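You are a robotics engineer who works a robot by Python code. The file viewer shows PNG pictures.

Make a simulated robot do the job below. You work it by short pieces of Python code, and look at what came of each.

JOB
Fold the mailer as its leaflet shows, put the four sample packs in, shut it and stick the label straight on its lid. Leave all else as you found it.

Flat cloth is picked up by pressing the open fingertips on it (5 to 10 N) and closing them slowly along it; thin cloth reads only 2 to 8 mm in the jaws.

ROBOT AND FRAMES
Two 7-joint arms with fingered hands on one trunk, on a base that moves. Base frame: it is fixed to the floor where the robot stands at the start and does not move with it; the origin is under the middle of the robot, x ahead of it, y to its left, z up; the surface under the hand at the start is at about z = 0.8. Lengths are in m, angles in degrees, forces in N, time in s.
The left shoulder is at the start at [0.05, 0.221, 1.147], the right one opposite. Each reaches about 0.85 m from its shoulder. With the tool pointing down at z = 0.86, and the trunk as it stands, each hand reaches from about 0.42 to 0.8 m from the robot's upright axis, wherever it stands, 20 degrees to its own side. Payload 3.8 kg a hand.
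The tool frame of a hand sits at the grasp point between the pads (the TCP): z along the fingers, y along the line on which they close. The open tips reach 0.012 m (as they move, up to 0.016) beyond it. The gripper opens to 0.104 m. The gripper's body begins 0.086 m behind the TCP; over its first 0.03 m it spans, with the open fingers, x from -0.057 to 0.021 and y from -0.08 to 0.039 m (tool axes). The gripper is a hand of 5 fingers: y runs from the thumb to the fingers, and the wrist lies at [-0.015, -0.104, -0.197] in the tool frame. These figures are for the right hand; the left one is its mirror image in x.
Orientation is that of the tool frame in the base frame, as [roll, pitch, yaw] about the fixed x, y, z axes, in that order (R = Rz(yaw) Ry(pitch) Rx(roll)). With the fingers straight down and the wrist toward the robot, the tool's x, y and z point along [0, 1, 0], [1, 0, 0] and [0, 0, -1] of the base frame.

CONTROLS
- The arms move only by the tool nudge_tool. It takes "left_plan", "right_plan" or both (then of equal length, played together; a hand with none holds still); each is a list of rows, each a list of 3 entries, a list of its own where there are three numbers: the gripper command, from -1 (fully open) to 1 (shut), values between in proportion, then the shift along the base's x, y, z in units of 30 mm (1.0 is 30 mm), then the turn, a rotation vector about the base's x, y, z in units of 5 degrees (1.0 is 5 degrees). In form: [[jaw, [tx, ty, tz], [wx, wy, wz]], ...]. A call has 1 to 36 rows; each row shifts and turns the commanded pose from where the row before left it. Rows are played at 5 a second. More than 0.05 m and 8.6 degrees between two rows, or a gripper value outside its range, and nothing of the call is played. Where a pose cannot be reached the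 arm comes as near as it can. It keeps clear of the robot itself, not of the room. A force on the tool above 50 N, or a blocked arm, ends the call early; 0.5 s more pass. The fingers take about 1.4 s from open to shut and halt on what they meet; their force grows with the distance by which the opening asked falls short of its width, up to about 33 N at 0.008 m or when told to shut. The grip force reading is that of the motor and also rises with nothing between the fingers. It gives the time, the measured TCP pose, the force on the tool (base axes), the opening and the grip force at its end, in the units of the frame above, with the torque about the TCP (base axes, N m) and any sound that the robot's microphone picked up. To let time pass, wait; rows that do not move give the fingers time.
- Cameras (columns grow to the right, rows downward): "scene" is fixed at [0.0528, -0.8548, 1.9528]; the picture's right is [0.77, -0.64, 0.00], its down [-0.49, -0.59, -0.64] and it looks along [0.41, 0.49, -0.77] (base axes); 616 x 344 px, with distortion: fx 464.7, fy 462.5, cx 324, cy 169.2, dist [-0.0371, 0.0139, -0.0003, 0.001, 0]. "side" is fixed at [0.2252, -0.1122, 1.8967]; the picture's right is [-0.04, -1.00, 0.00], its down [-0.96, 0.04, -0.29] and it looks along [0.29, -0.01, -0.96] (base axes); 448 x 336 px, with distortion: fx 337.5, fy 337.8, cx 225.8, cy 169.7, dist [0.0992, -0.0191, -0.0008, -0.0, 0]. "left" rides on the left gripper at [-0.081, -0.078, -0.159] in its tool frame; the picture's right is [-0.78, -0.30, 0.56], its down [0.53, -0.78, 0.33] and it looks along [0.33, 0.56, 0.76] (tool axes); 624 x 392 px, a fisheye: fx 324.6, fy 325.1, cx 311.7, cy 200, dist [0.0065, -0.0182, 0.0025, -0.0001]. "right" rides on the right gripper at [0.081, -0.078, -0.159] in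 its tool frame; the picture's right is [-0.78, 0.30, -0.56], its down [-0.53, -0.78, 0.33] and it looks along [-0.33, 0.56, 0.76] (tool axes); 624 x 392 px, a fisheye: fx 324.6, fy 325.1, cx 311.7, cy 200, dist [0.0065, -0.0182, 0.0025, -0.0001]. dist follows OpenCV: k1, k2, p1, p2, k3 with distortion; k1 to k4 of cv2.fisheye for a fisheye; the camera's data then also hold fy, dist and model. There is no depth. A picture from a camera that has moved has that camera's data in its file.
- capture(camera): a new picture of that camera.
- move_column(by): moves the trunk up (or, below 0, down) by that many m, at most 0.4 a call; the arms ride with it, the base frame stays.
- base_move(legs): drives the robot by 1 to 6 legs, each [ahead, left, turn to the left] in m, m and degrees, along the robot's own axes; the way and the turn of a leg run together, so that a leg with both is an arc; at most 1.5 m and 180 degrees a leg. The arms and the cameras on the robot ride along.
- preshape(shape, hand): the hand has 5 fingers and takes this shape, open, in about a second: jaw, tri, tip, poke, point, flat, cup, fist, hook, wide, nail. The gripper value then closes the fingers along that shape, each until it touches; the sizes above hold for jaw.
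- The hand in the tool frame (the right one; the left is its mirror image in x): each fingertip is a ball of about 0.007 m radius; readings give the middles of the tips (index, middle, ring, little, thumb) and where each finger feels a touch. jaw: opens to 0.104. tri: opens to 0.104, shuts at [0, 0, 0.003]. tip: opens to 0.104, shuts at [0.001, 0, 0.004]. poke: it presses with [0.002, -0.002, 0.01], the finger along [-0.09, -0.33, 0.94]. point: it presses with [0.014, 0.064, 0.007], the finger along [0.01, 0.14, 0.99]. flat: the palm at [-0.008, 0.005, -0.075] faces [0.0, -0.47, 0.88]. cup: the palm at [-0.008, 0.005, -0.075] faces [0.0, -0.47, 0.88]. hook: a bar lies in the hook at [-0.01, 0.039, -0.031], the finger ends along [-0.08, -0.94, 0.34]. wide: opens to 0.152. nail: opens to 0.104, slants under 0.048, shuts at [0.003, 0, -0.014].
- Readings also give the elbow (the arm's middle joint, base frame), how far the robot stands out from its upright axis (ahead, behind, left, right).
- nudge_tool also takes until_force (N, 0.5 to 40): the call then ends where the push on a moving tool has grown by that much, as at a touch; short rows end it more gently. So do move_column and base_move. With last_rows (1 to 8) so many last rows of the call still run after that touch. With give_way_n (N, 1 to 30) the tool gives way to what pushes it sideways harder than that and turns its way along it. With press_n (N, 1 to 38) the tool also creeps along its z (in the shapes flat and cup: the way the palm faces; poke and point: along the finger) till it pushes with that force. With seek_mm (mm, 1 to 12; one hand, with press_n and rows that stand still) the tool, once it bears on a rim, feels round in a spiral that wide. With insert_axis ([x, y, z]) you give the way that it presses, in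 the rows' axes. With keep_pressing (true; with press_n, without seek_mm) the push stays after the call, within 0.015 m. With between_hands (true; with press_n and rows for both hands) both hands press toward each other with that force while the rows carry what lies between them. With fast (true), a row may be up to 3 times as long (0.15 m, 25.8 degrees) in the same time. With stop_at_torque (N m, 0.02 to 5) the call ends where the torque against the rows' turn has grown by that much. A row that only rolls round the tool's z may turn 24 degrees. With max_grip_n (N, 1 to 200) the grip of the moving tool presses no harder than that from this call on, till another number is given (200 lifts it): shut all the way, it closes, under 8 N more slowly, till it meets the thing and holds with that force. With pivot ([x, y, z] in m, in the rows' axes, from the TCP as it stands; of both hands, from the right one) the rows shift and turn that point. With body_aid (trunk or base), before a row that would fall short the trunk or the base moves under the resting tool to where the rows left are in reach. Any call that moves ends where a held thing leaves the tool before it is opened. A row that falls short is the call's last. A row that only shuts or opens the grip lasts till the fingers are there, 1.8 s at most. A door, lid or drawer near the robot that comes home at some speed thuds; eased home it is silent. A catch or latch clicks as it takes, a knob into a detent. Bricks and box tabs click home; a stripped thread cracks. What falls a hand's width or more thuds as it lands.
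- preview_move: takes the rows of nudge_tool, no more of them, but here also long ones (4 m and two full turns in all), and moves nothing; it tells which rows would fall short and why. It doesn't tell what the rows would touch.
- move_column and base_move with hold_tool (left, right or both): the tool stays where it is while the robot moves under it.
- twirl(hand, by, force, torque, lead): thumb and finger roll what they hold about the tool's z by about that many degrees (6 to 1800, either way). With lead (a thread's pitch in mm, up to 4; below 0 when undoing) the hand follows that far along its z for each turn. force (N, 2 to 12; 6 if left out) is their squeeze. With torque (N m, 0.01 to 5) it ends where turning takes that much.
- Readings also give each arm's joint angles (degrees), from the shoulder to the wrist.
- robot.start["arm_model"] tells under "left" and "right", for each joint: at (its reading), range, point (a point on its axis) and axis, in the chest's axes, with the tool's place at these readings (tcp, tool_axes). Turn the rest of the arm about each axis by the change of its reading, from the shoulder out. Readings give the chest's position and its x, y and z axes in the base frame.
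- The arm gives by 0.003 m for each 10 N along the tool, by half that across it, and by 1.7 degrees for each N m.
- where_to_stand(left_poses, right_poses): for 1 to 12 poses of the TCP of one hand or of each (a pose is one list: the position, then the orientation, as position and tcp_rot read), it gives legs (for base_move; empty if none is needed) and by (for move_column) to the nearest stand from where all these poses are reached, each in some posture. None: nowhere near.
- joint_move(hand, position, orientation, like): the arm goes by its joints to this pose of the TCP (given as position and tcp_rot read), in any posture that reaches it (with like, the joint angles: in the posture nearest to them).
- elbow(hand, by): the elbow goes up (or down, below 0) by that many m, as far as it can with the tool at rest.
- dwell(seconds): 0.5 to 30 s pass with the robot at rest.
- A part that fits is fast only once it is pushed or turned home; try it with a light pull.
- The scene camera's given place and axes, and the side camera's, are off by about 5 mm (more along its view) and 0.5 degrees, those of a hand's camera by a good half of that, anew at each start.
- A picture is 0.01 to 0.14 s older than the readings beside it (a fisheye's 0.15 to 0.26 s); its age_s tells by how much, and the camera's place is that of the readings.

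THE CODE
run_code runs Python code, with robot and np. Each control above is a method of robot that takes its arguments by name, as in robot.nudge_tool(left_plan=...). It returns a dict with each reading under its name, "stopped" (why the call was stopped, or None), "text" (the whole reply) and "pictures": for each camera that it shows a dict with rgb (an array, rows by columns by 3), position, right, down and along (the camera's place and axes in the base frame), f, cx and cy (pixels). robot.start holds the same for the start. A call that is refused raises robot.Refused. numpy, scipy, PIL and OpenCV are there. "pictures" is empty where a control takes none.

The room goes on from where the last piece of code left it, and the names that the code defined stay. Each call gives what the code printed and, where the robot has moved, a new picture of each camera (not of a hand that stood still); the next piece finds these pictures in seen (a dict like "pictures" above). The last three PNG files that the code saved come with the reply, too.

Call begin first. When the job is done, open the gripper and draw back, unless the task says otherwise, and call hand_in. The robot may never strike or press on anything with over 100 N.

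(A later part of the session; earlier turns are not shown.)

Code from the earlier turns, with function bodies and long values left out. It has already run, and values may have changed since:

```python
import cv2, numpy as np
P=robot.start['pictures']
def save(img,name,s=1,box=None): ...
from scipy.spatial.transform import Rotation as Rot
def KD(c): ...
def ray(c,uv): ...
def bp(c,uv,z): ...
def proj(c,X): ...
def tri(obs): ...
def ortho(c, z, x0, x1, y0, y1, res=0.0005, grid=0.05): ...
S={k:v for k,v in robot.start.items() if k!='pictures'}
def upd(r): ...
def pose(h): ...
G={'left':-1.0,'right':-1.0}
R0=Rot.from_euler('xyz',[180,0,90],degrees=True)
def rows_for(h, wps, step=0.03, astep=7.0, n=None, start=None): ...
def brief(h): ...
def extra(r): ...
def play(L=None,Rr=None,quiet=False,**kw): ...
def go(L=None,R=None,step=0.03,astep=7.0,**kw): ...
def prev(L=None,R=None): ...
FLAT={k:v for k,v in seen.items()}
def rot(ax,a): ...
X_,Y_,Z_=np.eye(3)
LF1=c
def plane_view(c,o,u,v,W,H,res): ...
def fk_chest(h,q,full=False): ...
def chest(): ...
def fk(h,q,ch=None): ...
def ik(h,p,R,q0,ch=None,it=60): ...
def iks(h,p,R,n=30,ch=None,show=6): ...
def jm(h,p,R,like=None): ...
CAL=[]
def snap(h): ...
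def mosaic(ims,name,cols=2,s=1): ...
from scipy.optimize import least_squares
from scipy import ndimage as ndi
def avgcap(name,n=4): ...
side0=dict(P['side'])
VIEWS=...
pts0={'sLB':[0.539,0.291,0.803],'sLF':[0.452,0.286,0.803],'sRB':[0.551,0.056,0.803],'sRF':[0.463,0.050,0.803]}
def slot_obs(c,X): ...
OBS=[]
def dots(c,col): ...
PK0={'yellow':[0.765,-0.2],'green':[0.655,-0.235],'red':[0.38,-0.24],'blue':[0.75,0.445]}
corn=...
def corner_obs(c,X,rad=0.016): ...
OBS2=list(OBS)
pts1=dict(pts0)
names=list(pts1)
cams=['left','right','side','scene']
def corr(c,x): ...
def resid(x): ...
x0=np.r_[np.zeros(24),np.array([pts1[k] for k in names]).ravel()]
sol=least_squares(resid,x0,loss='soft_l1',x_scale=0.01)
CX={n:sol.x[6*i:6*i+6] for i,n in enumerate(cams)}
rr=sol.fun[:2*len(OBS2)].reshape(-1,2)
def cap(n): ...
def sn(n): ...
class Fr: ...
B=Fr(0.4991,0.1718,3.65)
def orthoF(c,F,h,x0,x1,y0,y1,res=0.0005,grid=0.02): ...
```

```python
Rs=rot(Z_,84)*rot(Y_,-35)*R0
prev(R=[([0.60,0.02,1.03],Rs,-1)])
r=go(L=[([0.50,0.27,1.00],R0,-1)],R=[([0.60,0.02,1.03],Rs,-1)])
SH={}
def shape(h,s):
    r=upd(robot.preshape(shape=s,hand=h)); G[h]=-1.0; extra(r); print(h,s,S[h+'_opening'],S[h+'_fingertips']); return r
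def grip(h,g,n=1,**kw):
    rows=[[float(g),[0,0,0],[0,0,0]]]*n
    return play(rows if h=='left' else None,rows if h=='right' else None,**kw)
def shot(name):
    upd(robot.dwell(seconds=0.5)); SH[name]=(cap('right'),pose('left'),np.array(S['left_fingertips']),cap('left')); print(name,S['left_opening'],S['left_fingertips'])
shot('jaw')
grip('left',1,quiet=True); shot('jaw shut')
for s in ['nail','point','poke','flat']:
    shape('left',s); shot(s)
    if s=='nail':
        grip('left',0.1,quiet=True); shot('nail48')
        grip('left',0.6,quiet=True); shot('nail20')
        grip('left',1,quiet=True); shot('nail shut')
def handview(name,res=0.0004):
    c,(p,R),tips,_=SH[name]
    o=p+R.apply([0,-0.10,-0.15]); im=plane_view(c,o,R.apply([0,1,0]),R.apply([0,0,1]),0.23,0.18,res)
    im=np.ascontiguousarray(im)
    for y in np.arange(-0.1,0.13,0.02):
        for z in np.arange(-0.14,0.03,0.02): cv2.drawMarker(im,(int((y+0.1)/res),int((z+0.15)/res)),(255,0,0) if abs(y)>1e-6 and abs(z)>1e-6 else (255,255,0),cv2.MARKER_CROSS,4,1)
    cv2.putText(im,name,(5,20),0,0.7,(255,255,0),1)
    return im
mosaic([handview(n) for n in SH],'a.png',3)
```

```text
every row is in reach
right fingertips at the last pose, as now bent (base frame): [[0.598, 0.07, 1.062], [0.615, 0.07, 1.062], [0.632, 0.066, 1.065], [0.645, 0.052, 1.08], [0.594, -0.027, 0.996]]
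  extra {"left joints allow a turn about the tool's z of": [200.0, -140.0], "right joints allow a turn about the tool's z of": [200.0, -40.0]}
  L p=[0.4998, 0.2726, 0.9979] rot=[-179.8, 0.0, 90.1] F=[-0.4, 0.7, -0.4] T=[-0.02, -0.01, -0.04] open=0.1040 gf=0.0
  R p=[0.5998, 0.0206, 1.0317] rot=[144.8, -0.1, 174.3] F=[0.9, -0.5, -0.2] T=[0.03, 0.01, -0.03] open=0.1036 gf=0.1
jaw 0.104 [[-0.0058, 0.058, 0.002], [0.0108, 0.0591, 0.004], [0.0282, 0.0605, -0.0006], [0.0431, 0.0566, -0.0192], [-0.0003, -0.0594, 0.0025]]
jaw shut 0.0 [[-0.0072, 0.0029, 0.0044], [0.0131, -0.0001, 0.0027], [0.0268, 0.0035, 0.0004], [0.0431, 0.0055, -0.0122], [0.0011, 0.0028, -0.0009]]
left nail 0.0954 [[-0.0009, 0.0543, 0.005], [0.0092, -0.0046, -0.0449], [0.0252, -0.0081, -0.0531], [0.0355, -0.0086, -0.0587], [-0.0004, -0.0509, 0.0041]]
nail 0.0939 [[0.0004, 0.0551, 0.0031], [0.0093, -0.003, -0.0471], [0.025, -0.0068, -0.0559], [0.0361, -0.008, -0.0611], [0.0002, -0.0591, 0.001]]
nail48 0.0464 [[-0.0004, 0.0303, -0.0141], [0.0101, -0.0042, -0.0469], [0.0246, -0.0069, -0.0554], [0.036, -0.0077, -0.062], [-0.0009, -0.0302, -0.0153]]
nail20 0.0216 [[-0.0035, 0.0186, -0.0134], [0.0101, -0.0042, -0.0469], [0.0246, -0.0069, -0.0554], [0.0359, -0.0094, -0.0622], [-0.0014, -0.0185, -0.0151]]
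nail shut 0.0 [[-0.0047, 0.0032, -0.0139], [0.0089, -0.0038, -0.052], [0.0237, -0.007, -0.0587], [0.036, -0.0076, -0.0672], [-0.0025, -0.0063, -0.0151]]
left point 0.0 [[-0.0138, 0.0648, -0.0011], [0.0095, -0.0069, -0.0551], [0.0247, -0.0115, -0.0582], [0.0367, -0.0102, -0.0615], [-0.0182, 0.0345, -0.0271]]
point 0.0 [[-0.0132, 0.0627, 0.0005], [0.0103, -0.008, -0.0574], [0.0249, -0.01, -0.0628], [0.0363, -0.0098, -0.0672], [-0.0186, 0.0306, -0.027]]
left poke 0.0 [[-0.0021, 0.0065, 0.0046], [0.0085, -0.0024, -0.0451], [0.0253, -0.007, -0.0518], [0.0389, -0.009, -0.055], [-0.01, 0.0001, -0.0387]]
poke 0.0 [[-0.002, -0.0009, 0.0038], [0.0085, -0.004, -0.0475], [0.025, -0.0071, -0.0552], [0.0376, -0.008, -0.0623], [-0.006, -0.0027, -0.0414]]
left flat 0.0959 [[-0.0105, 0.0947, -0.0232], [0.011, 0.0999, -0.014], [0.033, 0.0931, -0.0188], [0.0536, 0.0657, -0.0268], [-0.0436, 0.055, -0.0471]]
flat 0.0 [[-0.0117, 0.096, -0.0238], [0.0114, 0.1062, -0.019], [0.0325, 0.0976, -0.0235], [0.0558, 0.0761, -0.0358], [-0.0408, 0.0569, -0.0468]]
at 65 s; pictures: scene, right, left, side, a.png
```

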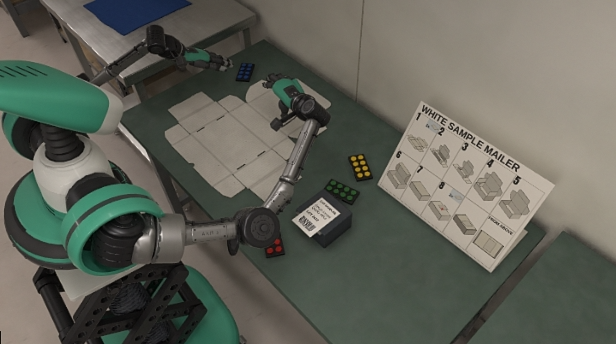

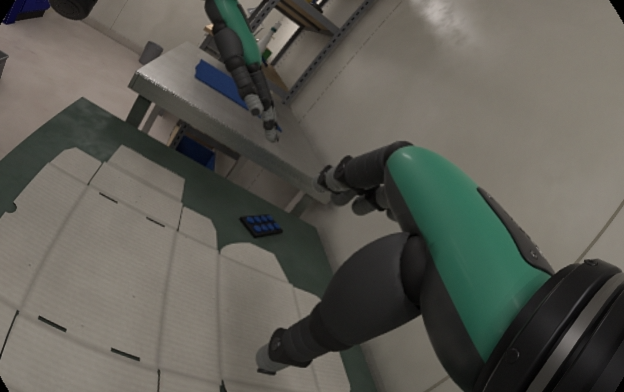

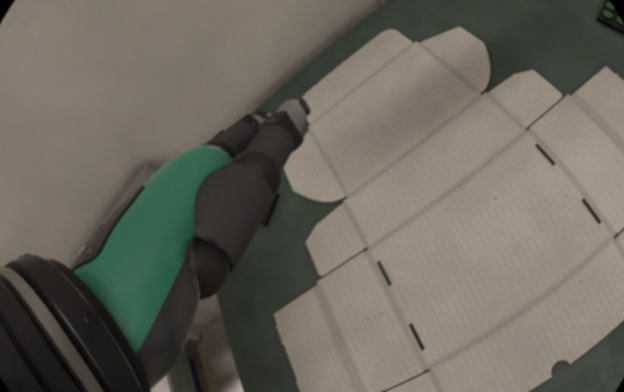

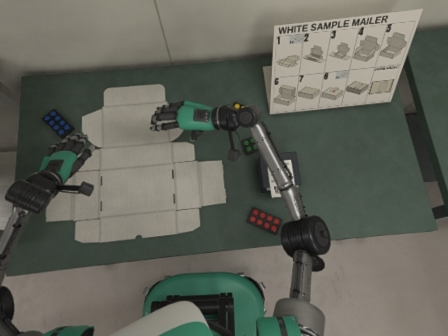

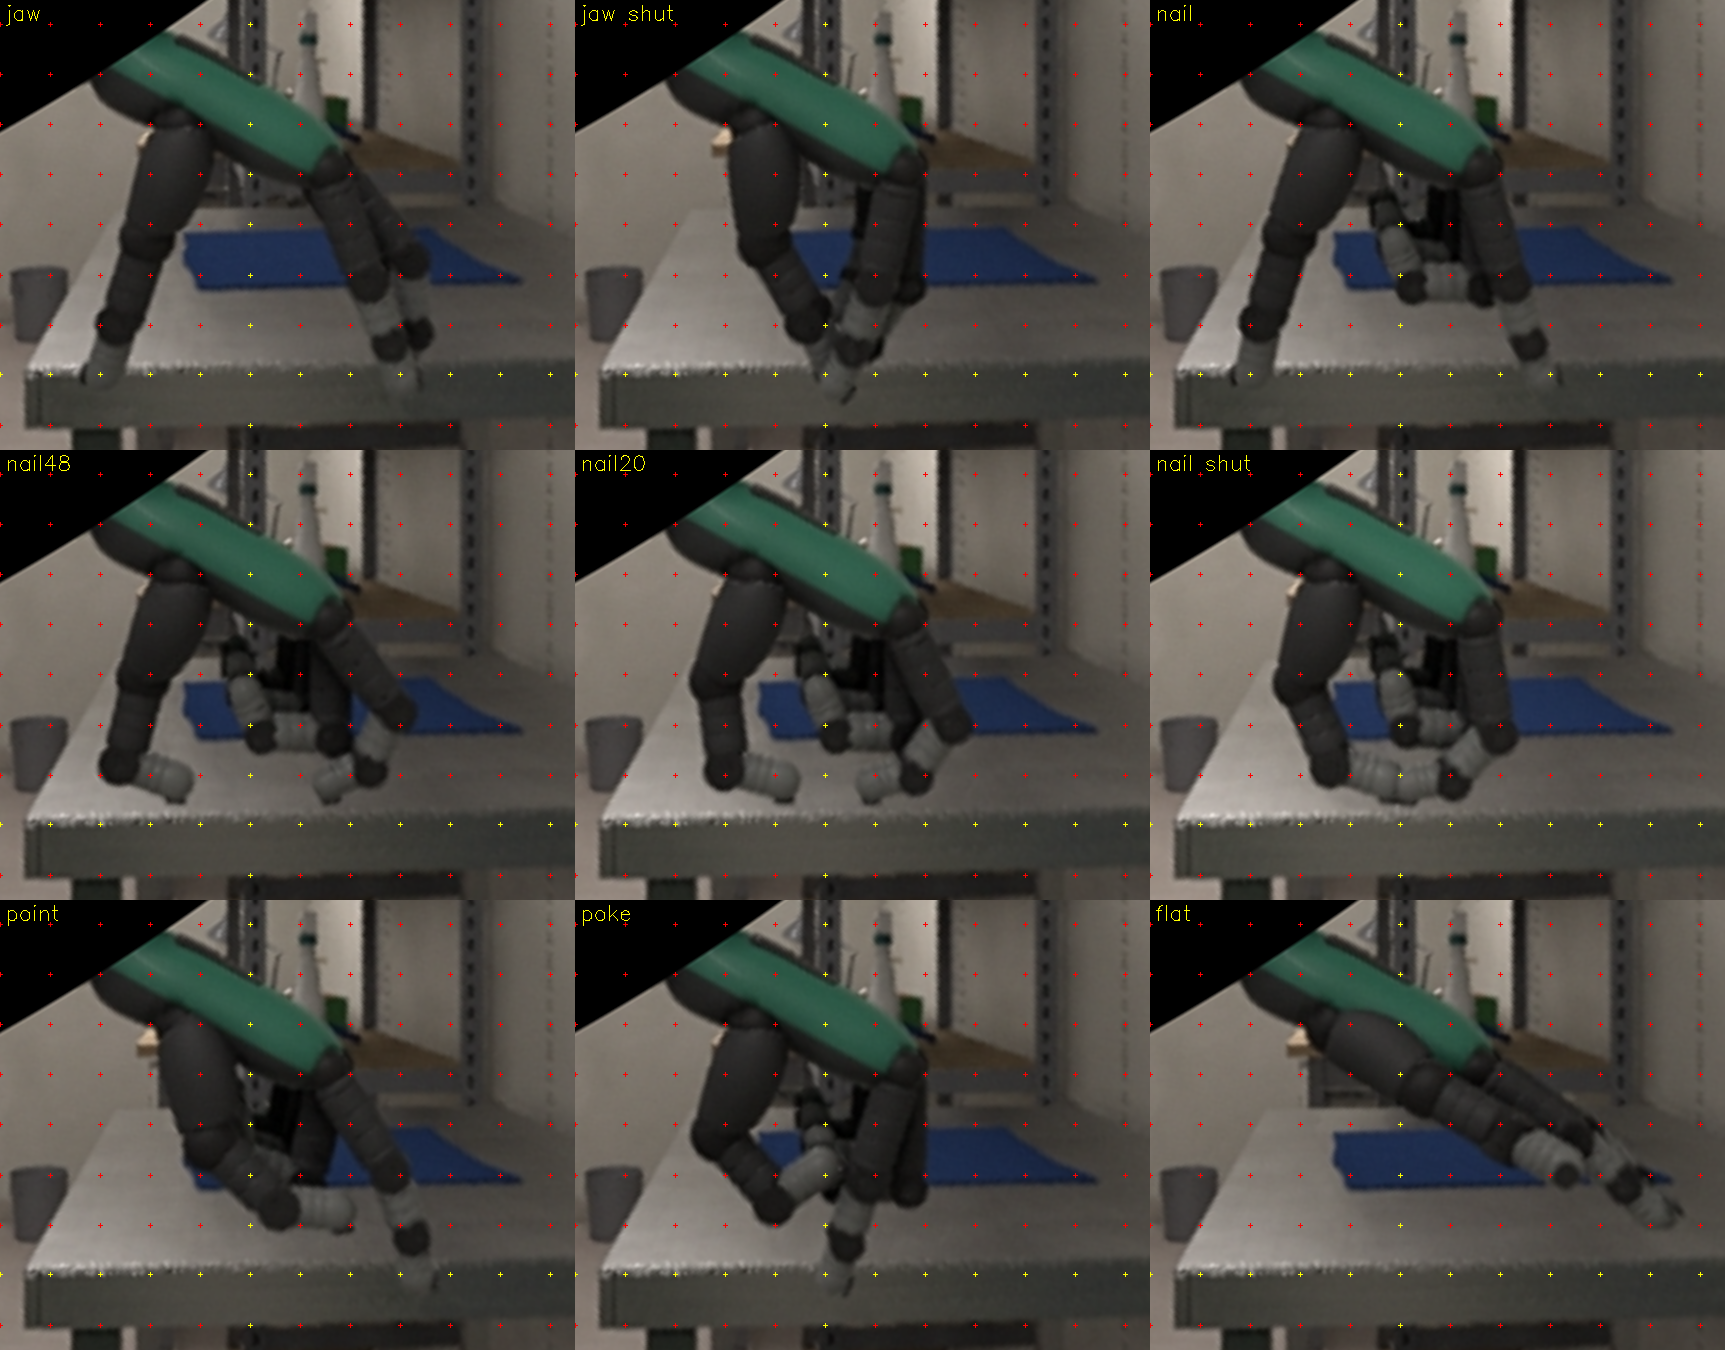

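```python
shape('left','jaw')
r=go(L=[([0.48,0.36,1.02],R0,-1)],R=[([0.52,-0.10,1.03],rot(Z_,20)*R0,-1)])
save(ortho(sn('scene'),0.0,-0.9,0.9,-0.8,1.4,0.002,0.2),'a.png')
print(robot.where_to_stand(left_poses=[[0.50,0.24,0.82,180,0,10]],right_poses=[[0.36,0.13,0.815,170,0,93.6],[0.66,0.0,0.82,180,0,180]])['text'])
```

```text
left jaw 0.1002 [[-0.006, 0.0605, 0.0014], [0.011, 0.0646, 0.0041], [0.0274, 0.0628, -0.001], [0.0447, 0.0597, -0.0207], [-0.0092, -0.0531, 0.0034]]
  extra {"left joints allow a turn about the tool's z of": [180.0, -50.0], "right joints allow a turn about the tool's z of": [160.0, -170.0]}
  L p=[0.4822, 0.359, 1.0197] rot=[179.6, 0.0, 89.9] F=[-0.3, -0.2, -0.7] T=[0.0, -0.02, -0.01] open=0.1040 gf=0.0
  R p=[0.5204, -0.1011, 1.027] rot=[-179.9, -0.1, 110.0] F=[0.2, -0.2, 0.3] T=[0.01, 0.03, -0.02] open=0.1036 gf=0.1
legs: [[0.075, 0.075, 0.0], [0.0, 0.0, 15.0]]
by: 0.0
at 69 s; pictures: scene, right, left, side, a.png
```

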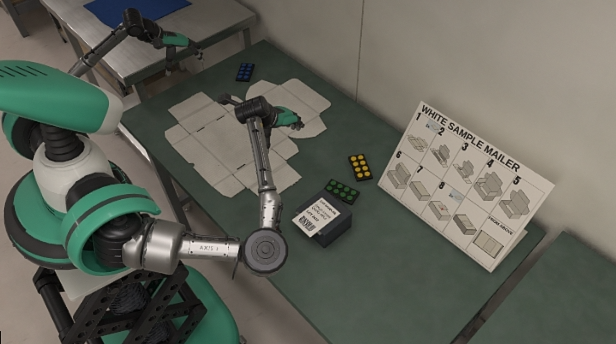

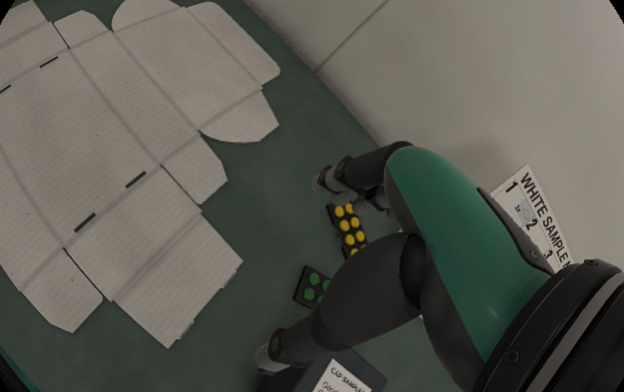

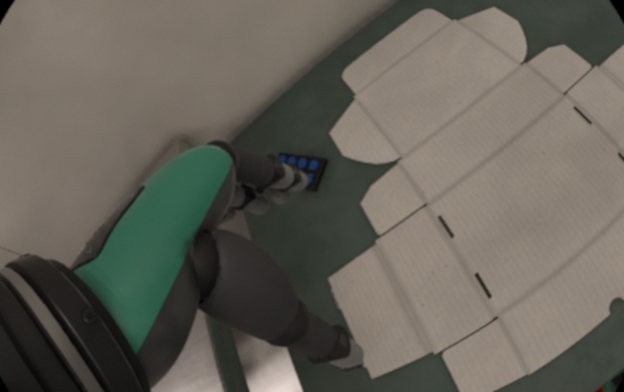

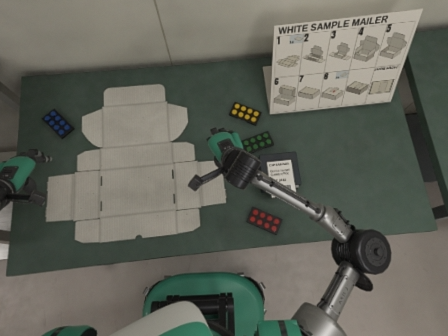

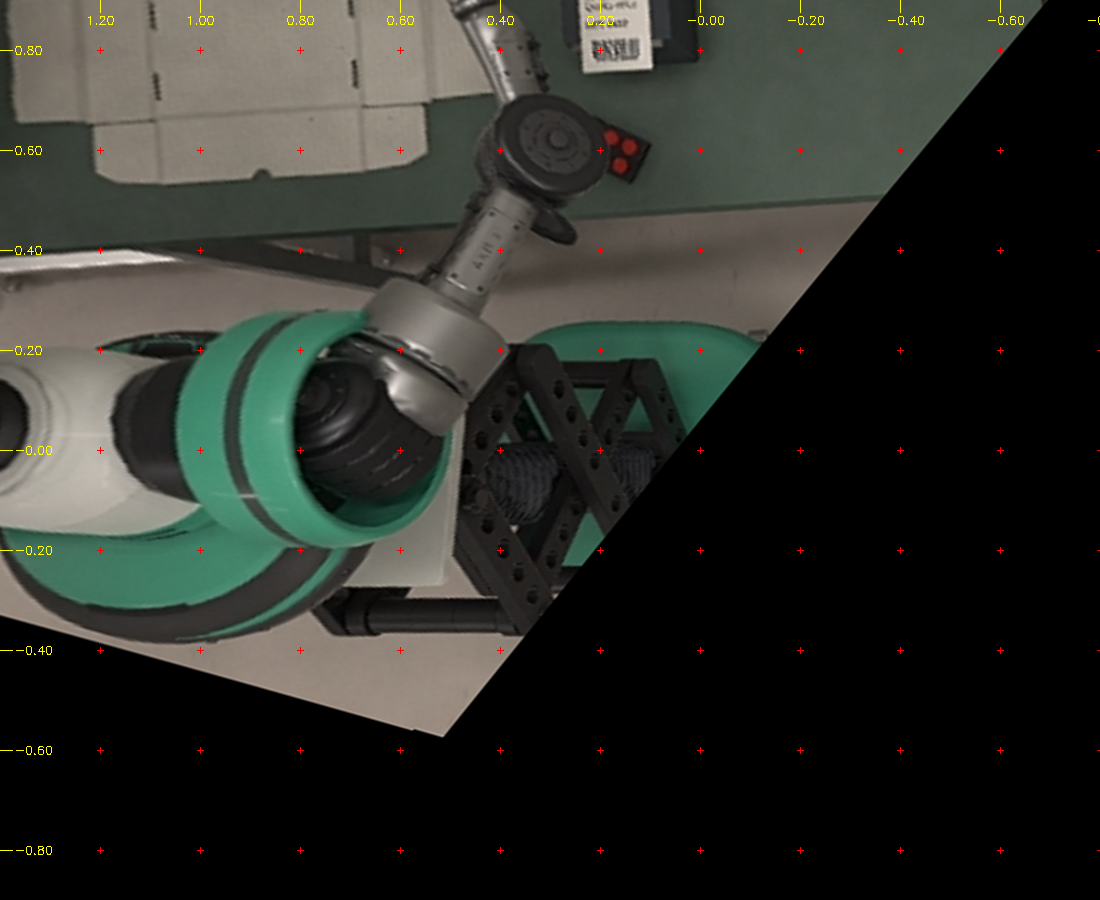

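```python
def base_to(x,y,a,**kw):
    x0,y0,a0=S['robot x, y, heading']; d=rot(Z_,-a0).apply([x-x0,y-y0,0])
    r=upd(robot.base_move(legs=[[float(d[0]),float(d[1]),float(a-a0)]],**kw)); extra(r); print('base',S['robot x, y, heading']); return r
base_to(-0.10,0.134,3.65)
r=upd(robot.move_column(by=0.08)); print(r['text'])
```

```text
base [-0.1015, 0.1297, 3.5]
clock: 72.7
left_position: [0.3542, 0.5149, 1.0992]
left_tcp_rot: [180.0, 0.1, 93.4]
left_contact_force: [0.1, 0.2, -0.5]
left_torque: [-0.04, 0.01, 0.01]
left_opening: 0.104
left_gripper_force: 0.0
left_shape: jaw
left_fingertips: [[-0.0058, 0.0586, 0.0038], [0.0103, 0.0595, 0.0036], [0.0284, 0.0595, 0.0003], [0.043, 0.0565, -0.0187], [0.0004, -0.0604, 0.0017]]
left_joint angles: [29.8, 62.0, -3.2, 114.6, 58.9, -88.9, 23.0]
left_elbow: [-0.0197, 0.6152, 1.1267]
right_position: [0.4209, 0.0597, 1.1055]
right_tcp_rot: [-179.8, -0.4, 113.6]
right_contact_force: [0.2, 0.0, -0.3]
right_torque: [0.02, 0.0, 0.0]
right_opening: 0.1036
right_gripper_force: 0.0
right_shape: jaw
right_fingertips: [[0.0063, 0.0579, 0.003], [-0.011, 0.0594, 0.0041], [-0.0281, 0.0594, 0.0001], [-0.0434, 0.0566, -0.0189], [0.0003, -0.0592, 0.0015]]
right_joint angles: [64.0, 35.2, -43.3, 107.8, 51.8, -91.9, 31.0]
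right_elbow: [0.1729, -0.2254, 1.131]
trunk travel left (down, up): [-0.31, 0.146]
robot x, y, heading: [-0.1014, 0.1295, 3.4]
stands out: [0.6, 0.392, 0.555, 0.451]
chest position: [-0.1191, 0.127, 1.2391]
chest axes: [[0.9964, 0.0616, -0.0585], [-0.0617, 0.9981, 0.0], [0.0584, 0.0037, 0.9983]]
at 73 s; pictures: scene, right, left, side
```

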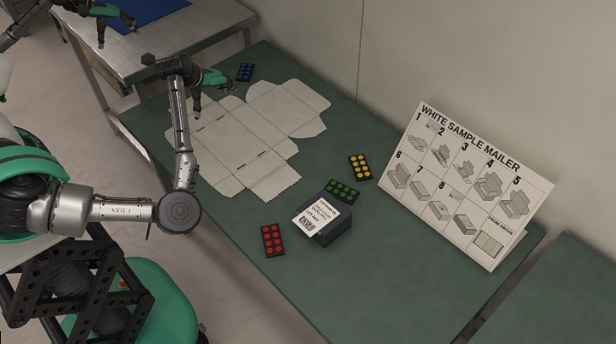

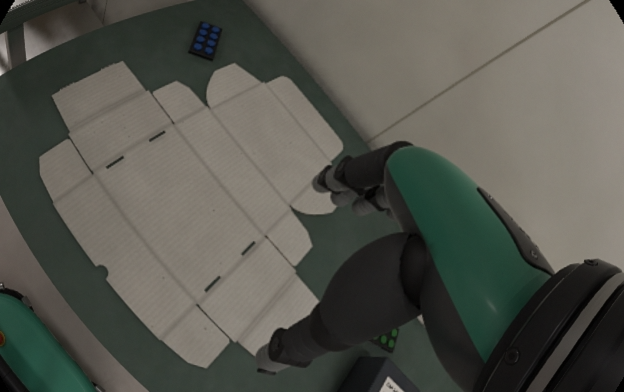

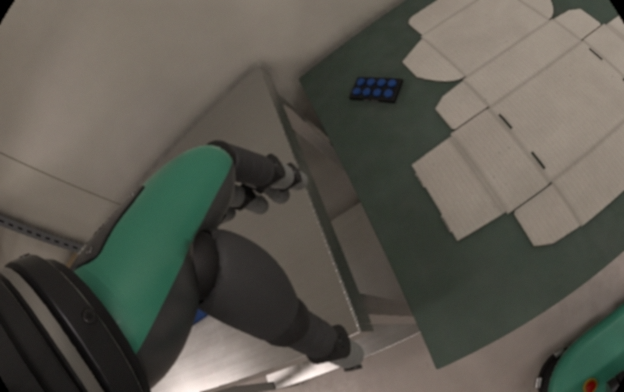

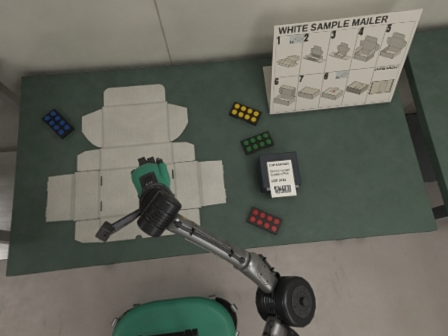

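```python
def Rb(yaw=0,pitch=0,roll=0): return B.R*rot(Z_,yaw)*rot(Y_,-pitch)*rot(X_,roll)*R0
def at(pl,R,pt=(0,0,0)): return B.w(pl)-R.apply(np.array(pt,float))
def tips(h):
    p,R=pose(h); return B.l(p+R.apply(np.array(S[h+'_fingertips'])))
def lp(h): return B.l(pose(h)[0])
# blank model (mm), name: parent, hinge point, hinge axis, polygon
def mir(poly): return [(a,-b) for a,b in poly]
PAN={}
PAN['floor']=(None,None,None,[(-78.5,-123.5),(78.5,-123.5),(78.5,123.5),(-78.5,123.5)])
PAN['F']=('floor',(-78.5,0),(0,1,0),[(-78.5,-120.5),(-157,-120.5),(-157,-10),(-147,0),(-157,10),(-157,120.5),(-78.5,120.5)])
PAN['K']=('floor',(78.5,0),(0,-1,0),[(78.5,-120.5),(156,-120.5),(156,120.5),(78.5,120.5)])
ear=[(82,120),(82,191),(86,195),(139,195),(151,170),(155,120)]
out_=[(-80,123.5),(-80,202),(80,202),(80,123.5)]; strip=[(-76,202),(-76,208),(76,208),(76,202)]
inn=[(-76,208),(-73,284),(-56,284),(-55,287.5),(-28,287.5),(-27,284),(27,284),(28,287.5),(55,287.5),(56,284),(73,284),(76,208)]
dust=[(158,112),(162,130),(175,147),(197,165),(224,181),(279,181),(303,112)]
PAN['lid']=('K',(156,0),(0,-1,0),[(156,-112),(310,-112),(310,112),(156,112)])
PAN['tuck']=('lid',(310,0),(0,-1,0),[(310,-107),(367,-107),(378,-102),(383,-90),(383,90),(378,102),(367,107),(310,107)])
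for s,sg in (('L',1),('R',-1)):
    m=(lambda p:p) if sg>0 else mir
    PAN['eF'+s]=('F',(0,120*sg),(sg,0,0),m([(-a,b) for a,b in ear]))
    PAN['eK'+s]=('K',(0,120*sg),(sg,0,0),m(ear))
    PAN['o'+s]=('floor',(0,123.5*sg),(sg,0,0),m(out_))
    PAN['s'+s]=('o'+s,(0,202*sg),(sg,0,0),m(strip))
    PAN['i'+s]=('s'+s,(0,208*sg),(sg,0,0),m(inn))
    PAN['d'+s]=('lid',(0,112*sg),(sg,0,0),m(dust))
ANG={k:0. for k in PAN}
H0=0.0015
def ptf(k,A):
    par,hp,ax,_=PAN[k]
    if par is None: return np.eye(3),np.array([0,0,H0])
    Rp,tp=ptf(par,A); Rh=Rot.from_rotvec(np.array(ax,float)*np.radians(A[k])).as_matrix(); h=np.array([hp[0],hp[1],0])/1000
    return Rp@Rh,Rp@(h-Rh@h)+tp
def ppt(k,uv,A=None,off=0):
    R,t=ptf(k,A or ANG); uv=np.array(uv,float).reshape(-1,2)
    return np.squeeze(np.c_[uv/1000,np.full(len(uv),off)]@R.T+t)
def overlay(c,s=2,A=None,box=None,col=(255,60,60),hands=True):
    im=cv2.resize(c['rgb'],None,fx=s,fy=s,interpolation=cv2.INTER_CUBIC)
    for k in PAN:
        V=ppt(k,PAN[k][3],A); V=np.vstack([V,V[:1]])
        Pn=np.vstack([np.linspace(V[i],V[i+1],8) for i in range(len(V)-1)]); W=B.w(Pn)
        if ((W-c['position'])@c['along']).min()<-0.05: continue
        uv=(proj(c,W)+0.5)*s-0.5
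        cv2.polylines(im,[(uv*8).astype(np.int32)],False,col,1,cv2.LINE_AA,3)
    if hands:
        for h in('left','right'):
            for uv in (proj(c,B.w(tips(h)))+0.5)*s-0.5:
                if np.abs(uv).max()<5000: cv2.circle(im,(int(uv[0]),int(uv[1])),2,(0,255,255),-1)
    if box is not None: im=im[int(box[1]*s):int(box[3]*s),int(box[0]*s):int(box[2]*s)]
    return im
def crop_at(c,pl,w,h):
    uv=proj(c,B.w(pl))[0]; H,W=c['rgb'].shape[:2]
    x0=int(np.clip(uv[0]-w/2,0,W-w)); y0=int(np.clip(uv[1]-h/2,0,H-h)); return (x0,y0,x0+w,y0+h)
LAST={}
def look(ov=True,hands=('left','right'),wait=0.5):
    if wait: upd(robot.dwell(seconds=wait))
    for n in ('side','scene','left','right'): LAST[n]=cap(n)
    show(ov,hands)
def show(ov=True,hands=('left','right'),A=None):
    def f(c,s,box=None):
        if ov: return overlay(c,s,A,box)
        im=c['rgb'] if box is None else c['rgb'][box[1]:box[3],box[0]:box[2]]
        return cv2.resize(im,None,fx=s,fy=s,interpolation=cv2.INTER_CUBIC)
    mosaic([f(LAST[n],4,crop_at(LAST[n],[0.05,0,0.05],200,190)) for n in('side','scene')],'a.png')
    for h,nm in zip(hands,('b.png','c.png')): save(f(LAST[h],2),nm)
def gval(w): return float(np.clip(1-2*w/0.104,-1,1))
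RL=Rb(-90)
go(L=[(at([0.035,0.07,0.15],RL),RL,gval(0.06))],R=[(at([-0.13,-0.12,0.2],Rb()),Rb(),-1)])
go(L=[(at([0.035,0.07,0.03],RL),RL,None)])
r=go(L=[(at([0.035,0.07,0.0],RL),RL,None)],step=0.003,until_force=3)
print(tips('left'))
look()
```

```text
extra {'left hand out of reach, approached as far as the arm can': 'row 13 (row 13: the arm is stretched; short by 0.009 m and 2.0 degrees)', "left joints allow a turn about the tool's z of": [0.0, 0.0], "right joints allow a turn about the tool's z of": [110.0, -220.0]}
  L p=[0.5212, 0.2508, 0.9594] rot=[179.6, -0.3, 6.0] F=[-0.3, -0.1, 0.6] T=[-0.02, 0.01, 0.0] open=0.0605 gf=0.1
  R p=[0.3778, 0.045, 1.0064] rot=[-179.9, 0.2, 93.8] F=[0.9, 0.7, -0.5] T=[0.01, -0.02, 0.0] open=0.1036 gf=0.1
  extra {'left hand out of reach, approached as far as the arm can': 'row 1 (row 1: the arm is stretched; short by 0.017 m and 0.0 degrees)', "left joints allow a turn about the tool's z of": [0.0, 0.0]}
  L p=[0.5209, 0.2505, 0.9496] rot=[179.6, -0.2, 6.2] F=[0.1, 0.2, 0.1] T=[-0.04, 0.0, 0.01] open=0.0605 gf=0.0
  extra {'left hand out of reach, approached as far as the arm can': 'row 4 (row 4: the arm is stretched; short by 0.004 m and 0.0 degrees)', "left joints allow a turn about the tool's z of": [0.0, 0.0]}
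  extra {'left hand out of reach, approached as far as the arm can': 'row 10 (row 10: the arm is stretched; short by 0.003 m and 0.0 degrees)', "left joints allow a turn about the tool's z of": [0.0, 0.0]}
  L p=[0.5153, 0.2516, 0.9186] rot=[179.9, -0.6, 5.7] F=[-0.2, 0.0, 0.3] T=[0.0, -0.03, -0.01] open=0.0605 gf=0.1
[[0.0166 0.0409 0.1117]
 [0.0329 0.0421 0.1125]
 [0.051  0.0422 0.1179]
 [0.0643 0.0404 0.1284]
 [0.0197 0.1168 0.1132]]
at 81 s; pictures: scene, right, left, side, a.png, b.png, c.png
```

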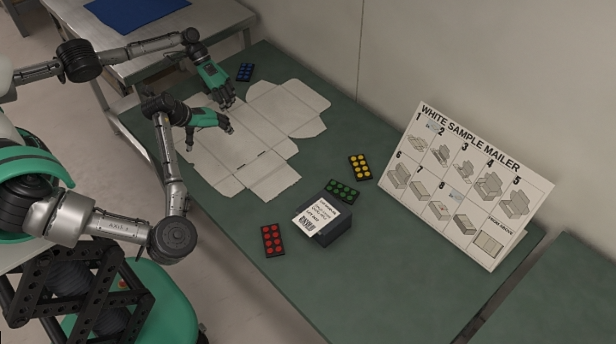

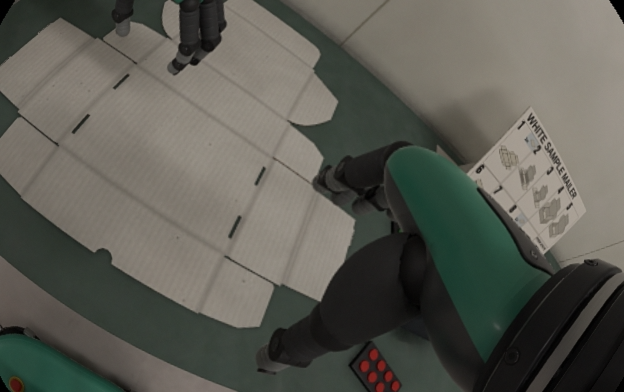

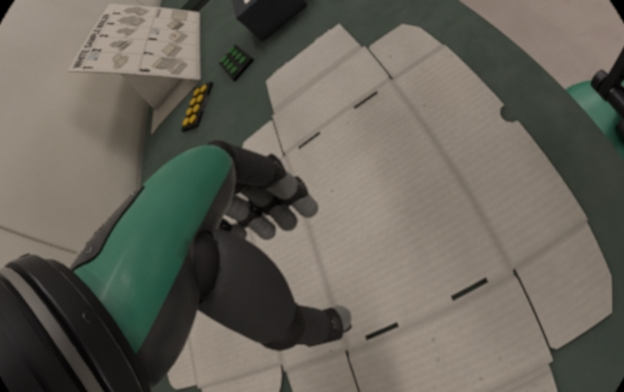

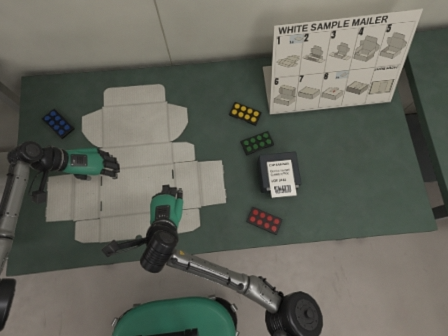

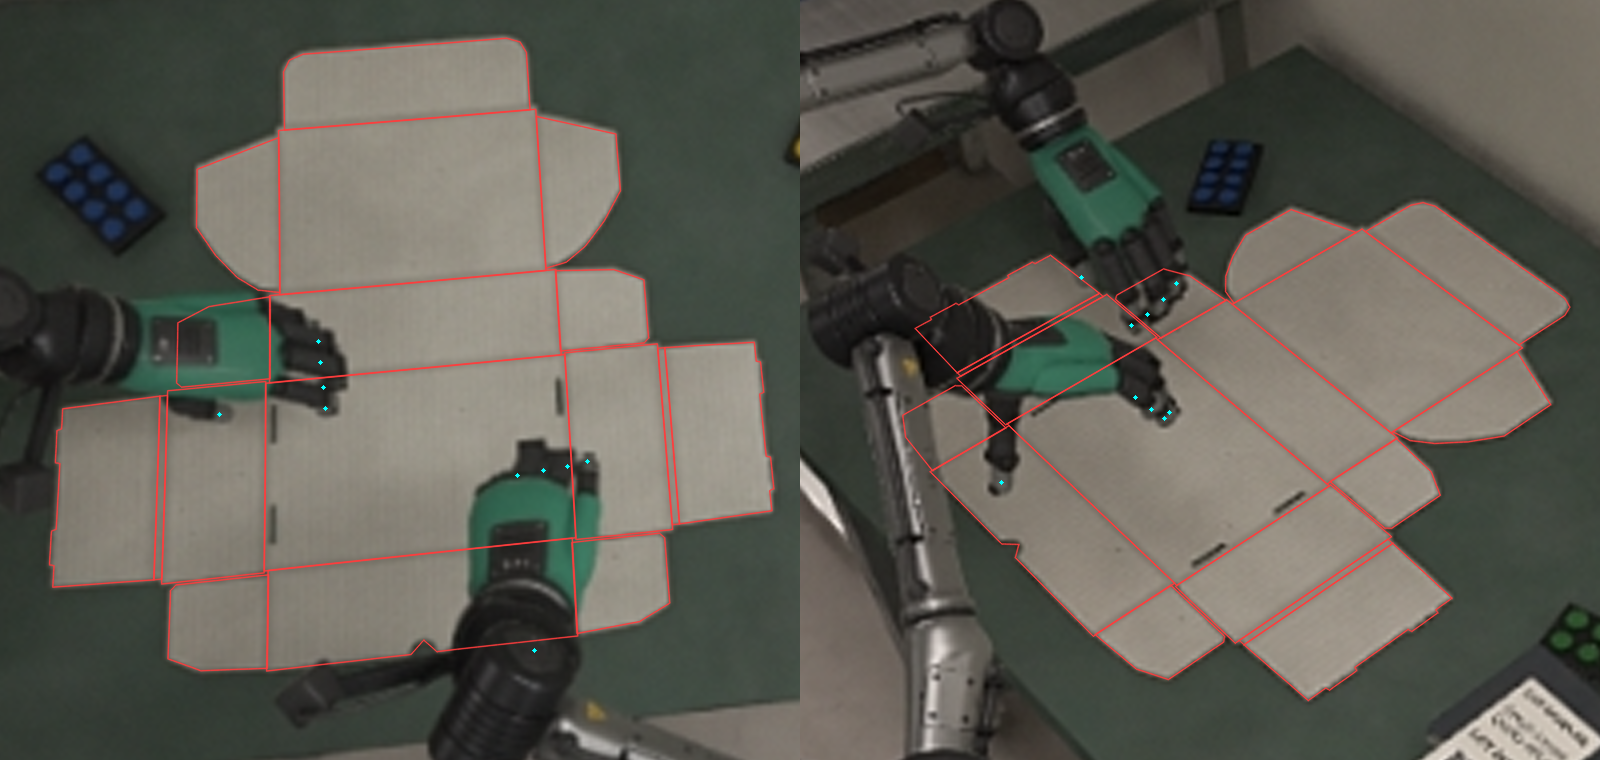

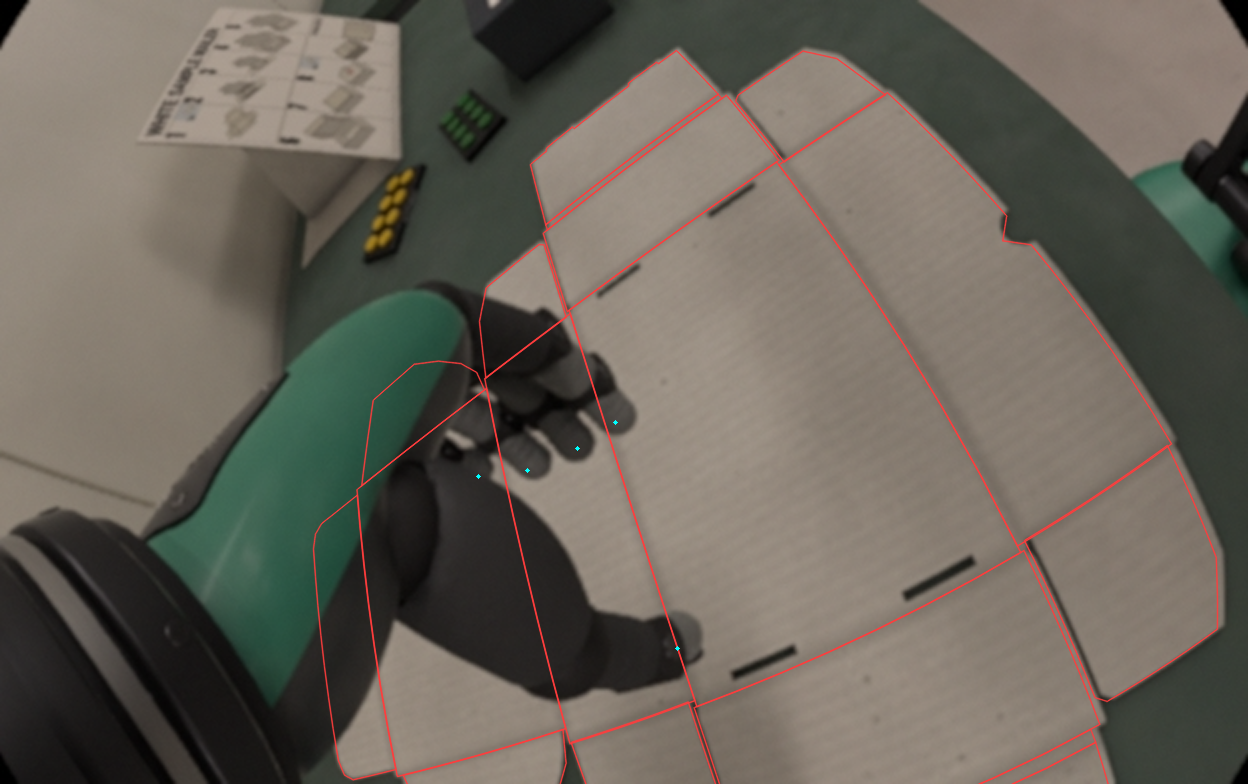

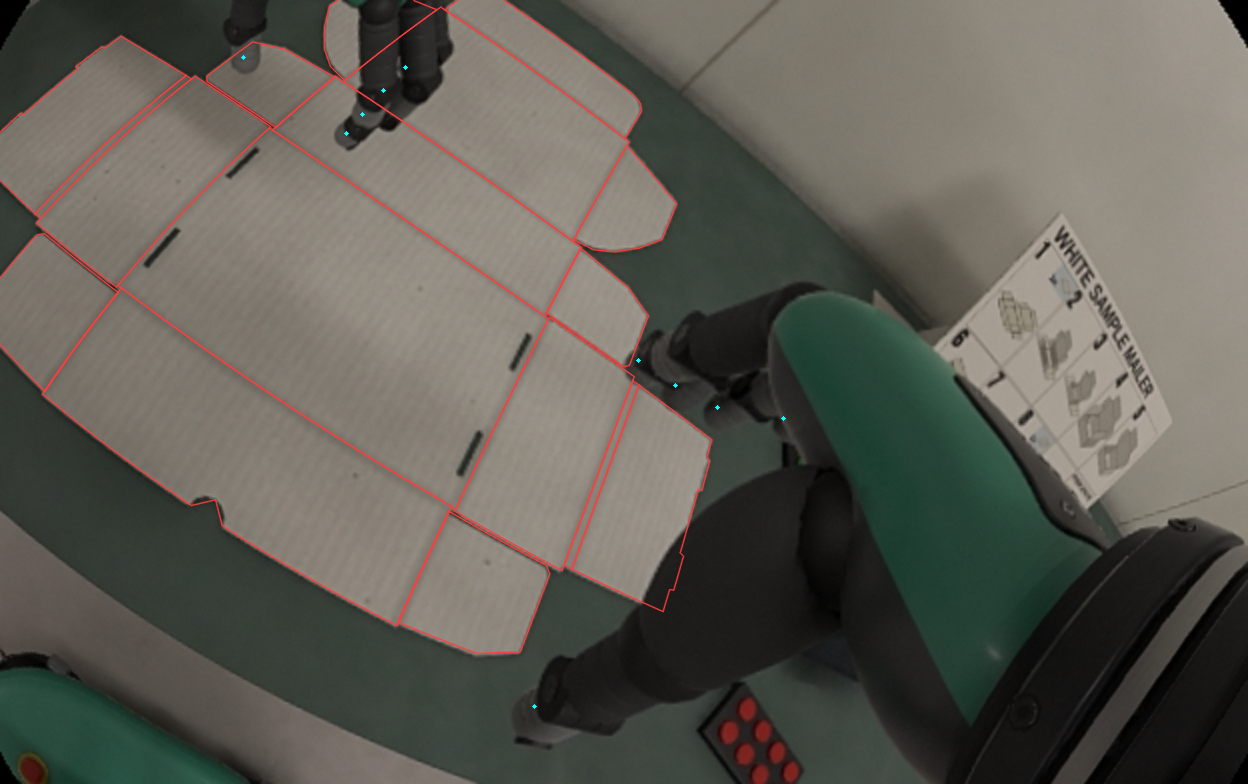

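```python
class Short(Exception): pass
def extra(r):
    base=set(robot.start.keys())
    ex={k:v for k,v in r.items() if k not in base and 'joints allow' not in k}
    if ex: print('  extra',ex)
    if r['stopped']: print('  STOPPED',r['stopped'])
def isshort(r): return any('out of reach' in k for k in r)
def brief(h):
    p,R=pose(h); e=(B.R.inv()*R*R0.inv()).as_euler('ZYX',degrees=True)
    print('  %s loc=%s ypr=%s F=%s T=%s open=%.4f gf=%.1f q=%s'%(h[0].upper(),np.round(B.l(p)*1000,1),np.round([e[0],-e[1],e[2]],1),np.round(B.R.inv().apply(S[h+'_contact_force']),1),S[h+'_torque'],S[h+'_opening'],S[h+'_gripper_force'],np.round(S[h+'_joint angles']).astype(int)))
def play(L=None,Rr=None,quiet=False,soft=False,**kw):
    n=max(len(L or []),len(Rr or []))
    if L is not None: L=L+[[L[-1][0],[0,0,0],[0,0,0]]]*(n-len(L))
    if Rr is not None: Rr=Rr+[[Rr[-1][0],[0,0,0],[0,0,0]]]*(n-len(Rr))
    for i in range(0,n,36):
        a={}
        if L is not None: a['left_plan']=L[i:i+36]; G['left']=a['left_plan'][-1][0]
        if Rr is not None: a['right_plan']=Rr[i:i+36]; G['right']=a['right_plan'][-1][0]
        r=upd(robot.nudge_tool(**a,**kw))
        if not quiet or r['stopped'] or isshort(r): extra(r)
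        if r['stopped'] or isshort(r): break
    if not quiet or isshort(r):
        if L is not None: brief('left')
        if Rr is not None: brief('right')
    if isshort(r) and not soft: raise Short()
    return r
go(L=[(pose('left')[0]+[-0.07,0,0.12],None,None)],R=[(pose('right')[0]+[0,0,0.04],None,None)])
base_to(-0.03,0.138,3.65)
upd(robot.move_column(by=-0.07)); print(S['chest position'],S['chest axes'])
RL=Rb(-80)
go(L=[(at([0.03,0.07,0.10],RL),RL,gval(0.06))],R=[(at([-0.13,-0.12,0.16],Rb()),Rb(),-1)])
go(L=[(at([0.03,0.07,0.03],RL),RL,None)])
r=go(L=[(at([0.03,0.07,0.0],RL),RL,None)],step=0.003,until_force=3)
print(tips('left'))
```

```text
L loc=[-49.1  83.4 236.3] ypr=[-87.9  -0.    0.7] F=[ 0.   0.  -0.4] T=[0.01, -0.01, 0.0] open=0.0605 gf=0.1 q=[ 62  19 -32  70  74 -96 -55]
  R loc=[-130.6 -118.4  243.4] ypr=[ 0.1 -0.1 -0.2] F=[0.  0.3 0.3] T=[0.03, -0.02, 0.0] open=0.1036 gf=0.0 q=[ 55  39 -47 121  37 -99  55]
base [-0.0336, 0.1354, 3.9]
[-0.0278, 0.1377, 1.1675] [[0.9902, 0.0651, -0.1238], [-0.0656, 0.9978, 0.0], [0.1235, 0.0081, 0.9923]]
  L loc=[30.9 65.8 98.7] ypr=[-80.    0.1  -0.1] F=[-0.  -0.3  0. ] T=[0.0, -0.01, 0.01] open=0.0605 gf=0.1 q=[ 55  16 -29  77  64 -90 -49]
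  R loc=[-130.1 -117.1  158.7] ypr=[ 0.1 -0.3 -0.2] F=[-0.1 -0.3  0.5] T=[0.02, -0.02, -0.02] open=0.1036 gf=0.1 q=[  37   35  -34  140   26 -111   52]
  L loc=[29.4 72.8 29.8] ypr=[-80.    0.1  -0.1] F=[ 0.3  0.1 -0.2] T=[-0.01, 0.0, 0.01] open=0.0605 gf=0.1 q=[ 50  16 -30  73  63 -84 -55]
  extra {'left_touch': [None, None, None, None, [-0.0037, -0.0431, 0.0125]], 'stopped in row 7 (left hand)': "the force on the tool changed by as much as was asked; the commanded pose now lies on the row's line, as far along as the tool got"}
  STOPPED stopped in row 7 (left hand): the force on the tool changed by as much as was asked; the commanded pose now lies on the row's line, as far along as the tool got
  L loc=[30.4 72.7 12.4] ypr=[-80.    0.1  -0.1] F=[ 0.3 -0.3  1. ] T=[0.01, 0.0, 0.01] open=0.0611 gf=0.1 q=[ 49  16 -30  71  63 -82 -57]
[[0.031  0.0347 0.0076]
 [0.0469 0.0381 0.0081]
 [0.0648 0.0408 0.0133]
 [0.0784 0.0409 0.0237]
 [0.0236 0.1103 0.009 ]]
at 90 s; pictures: scene, right, left, side
```

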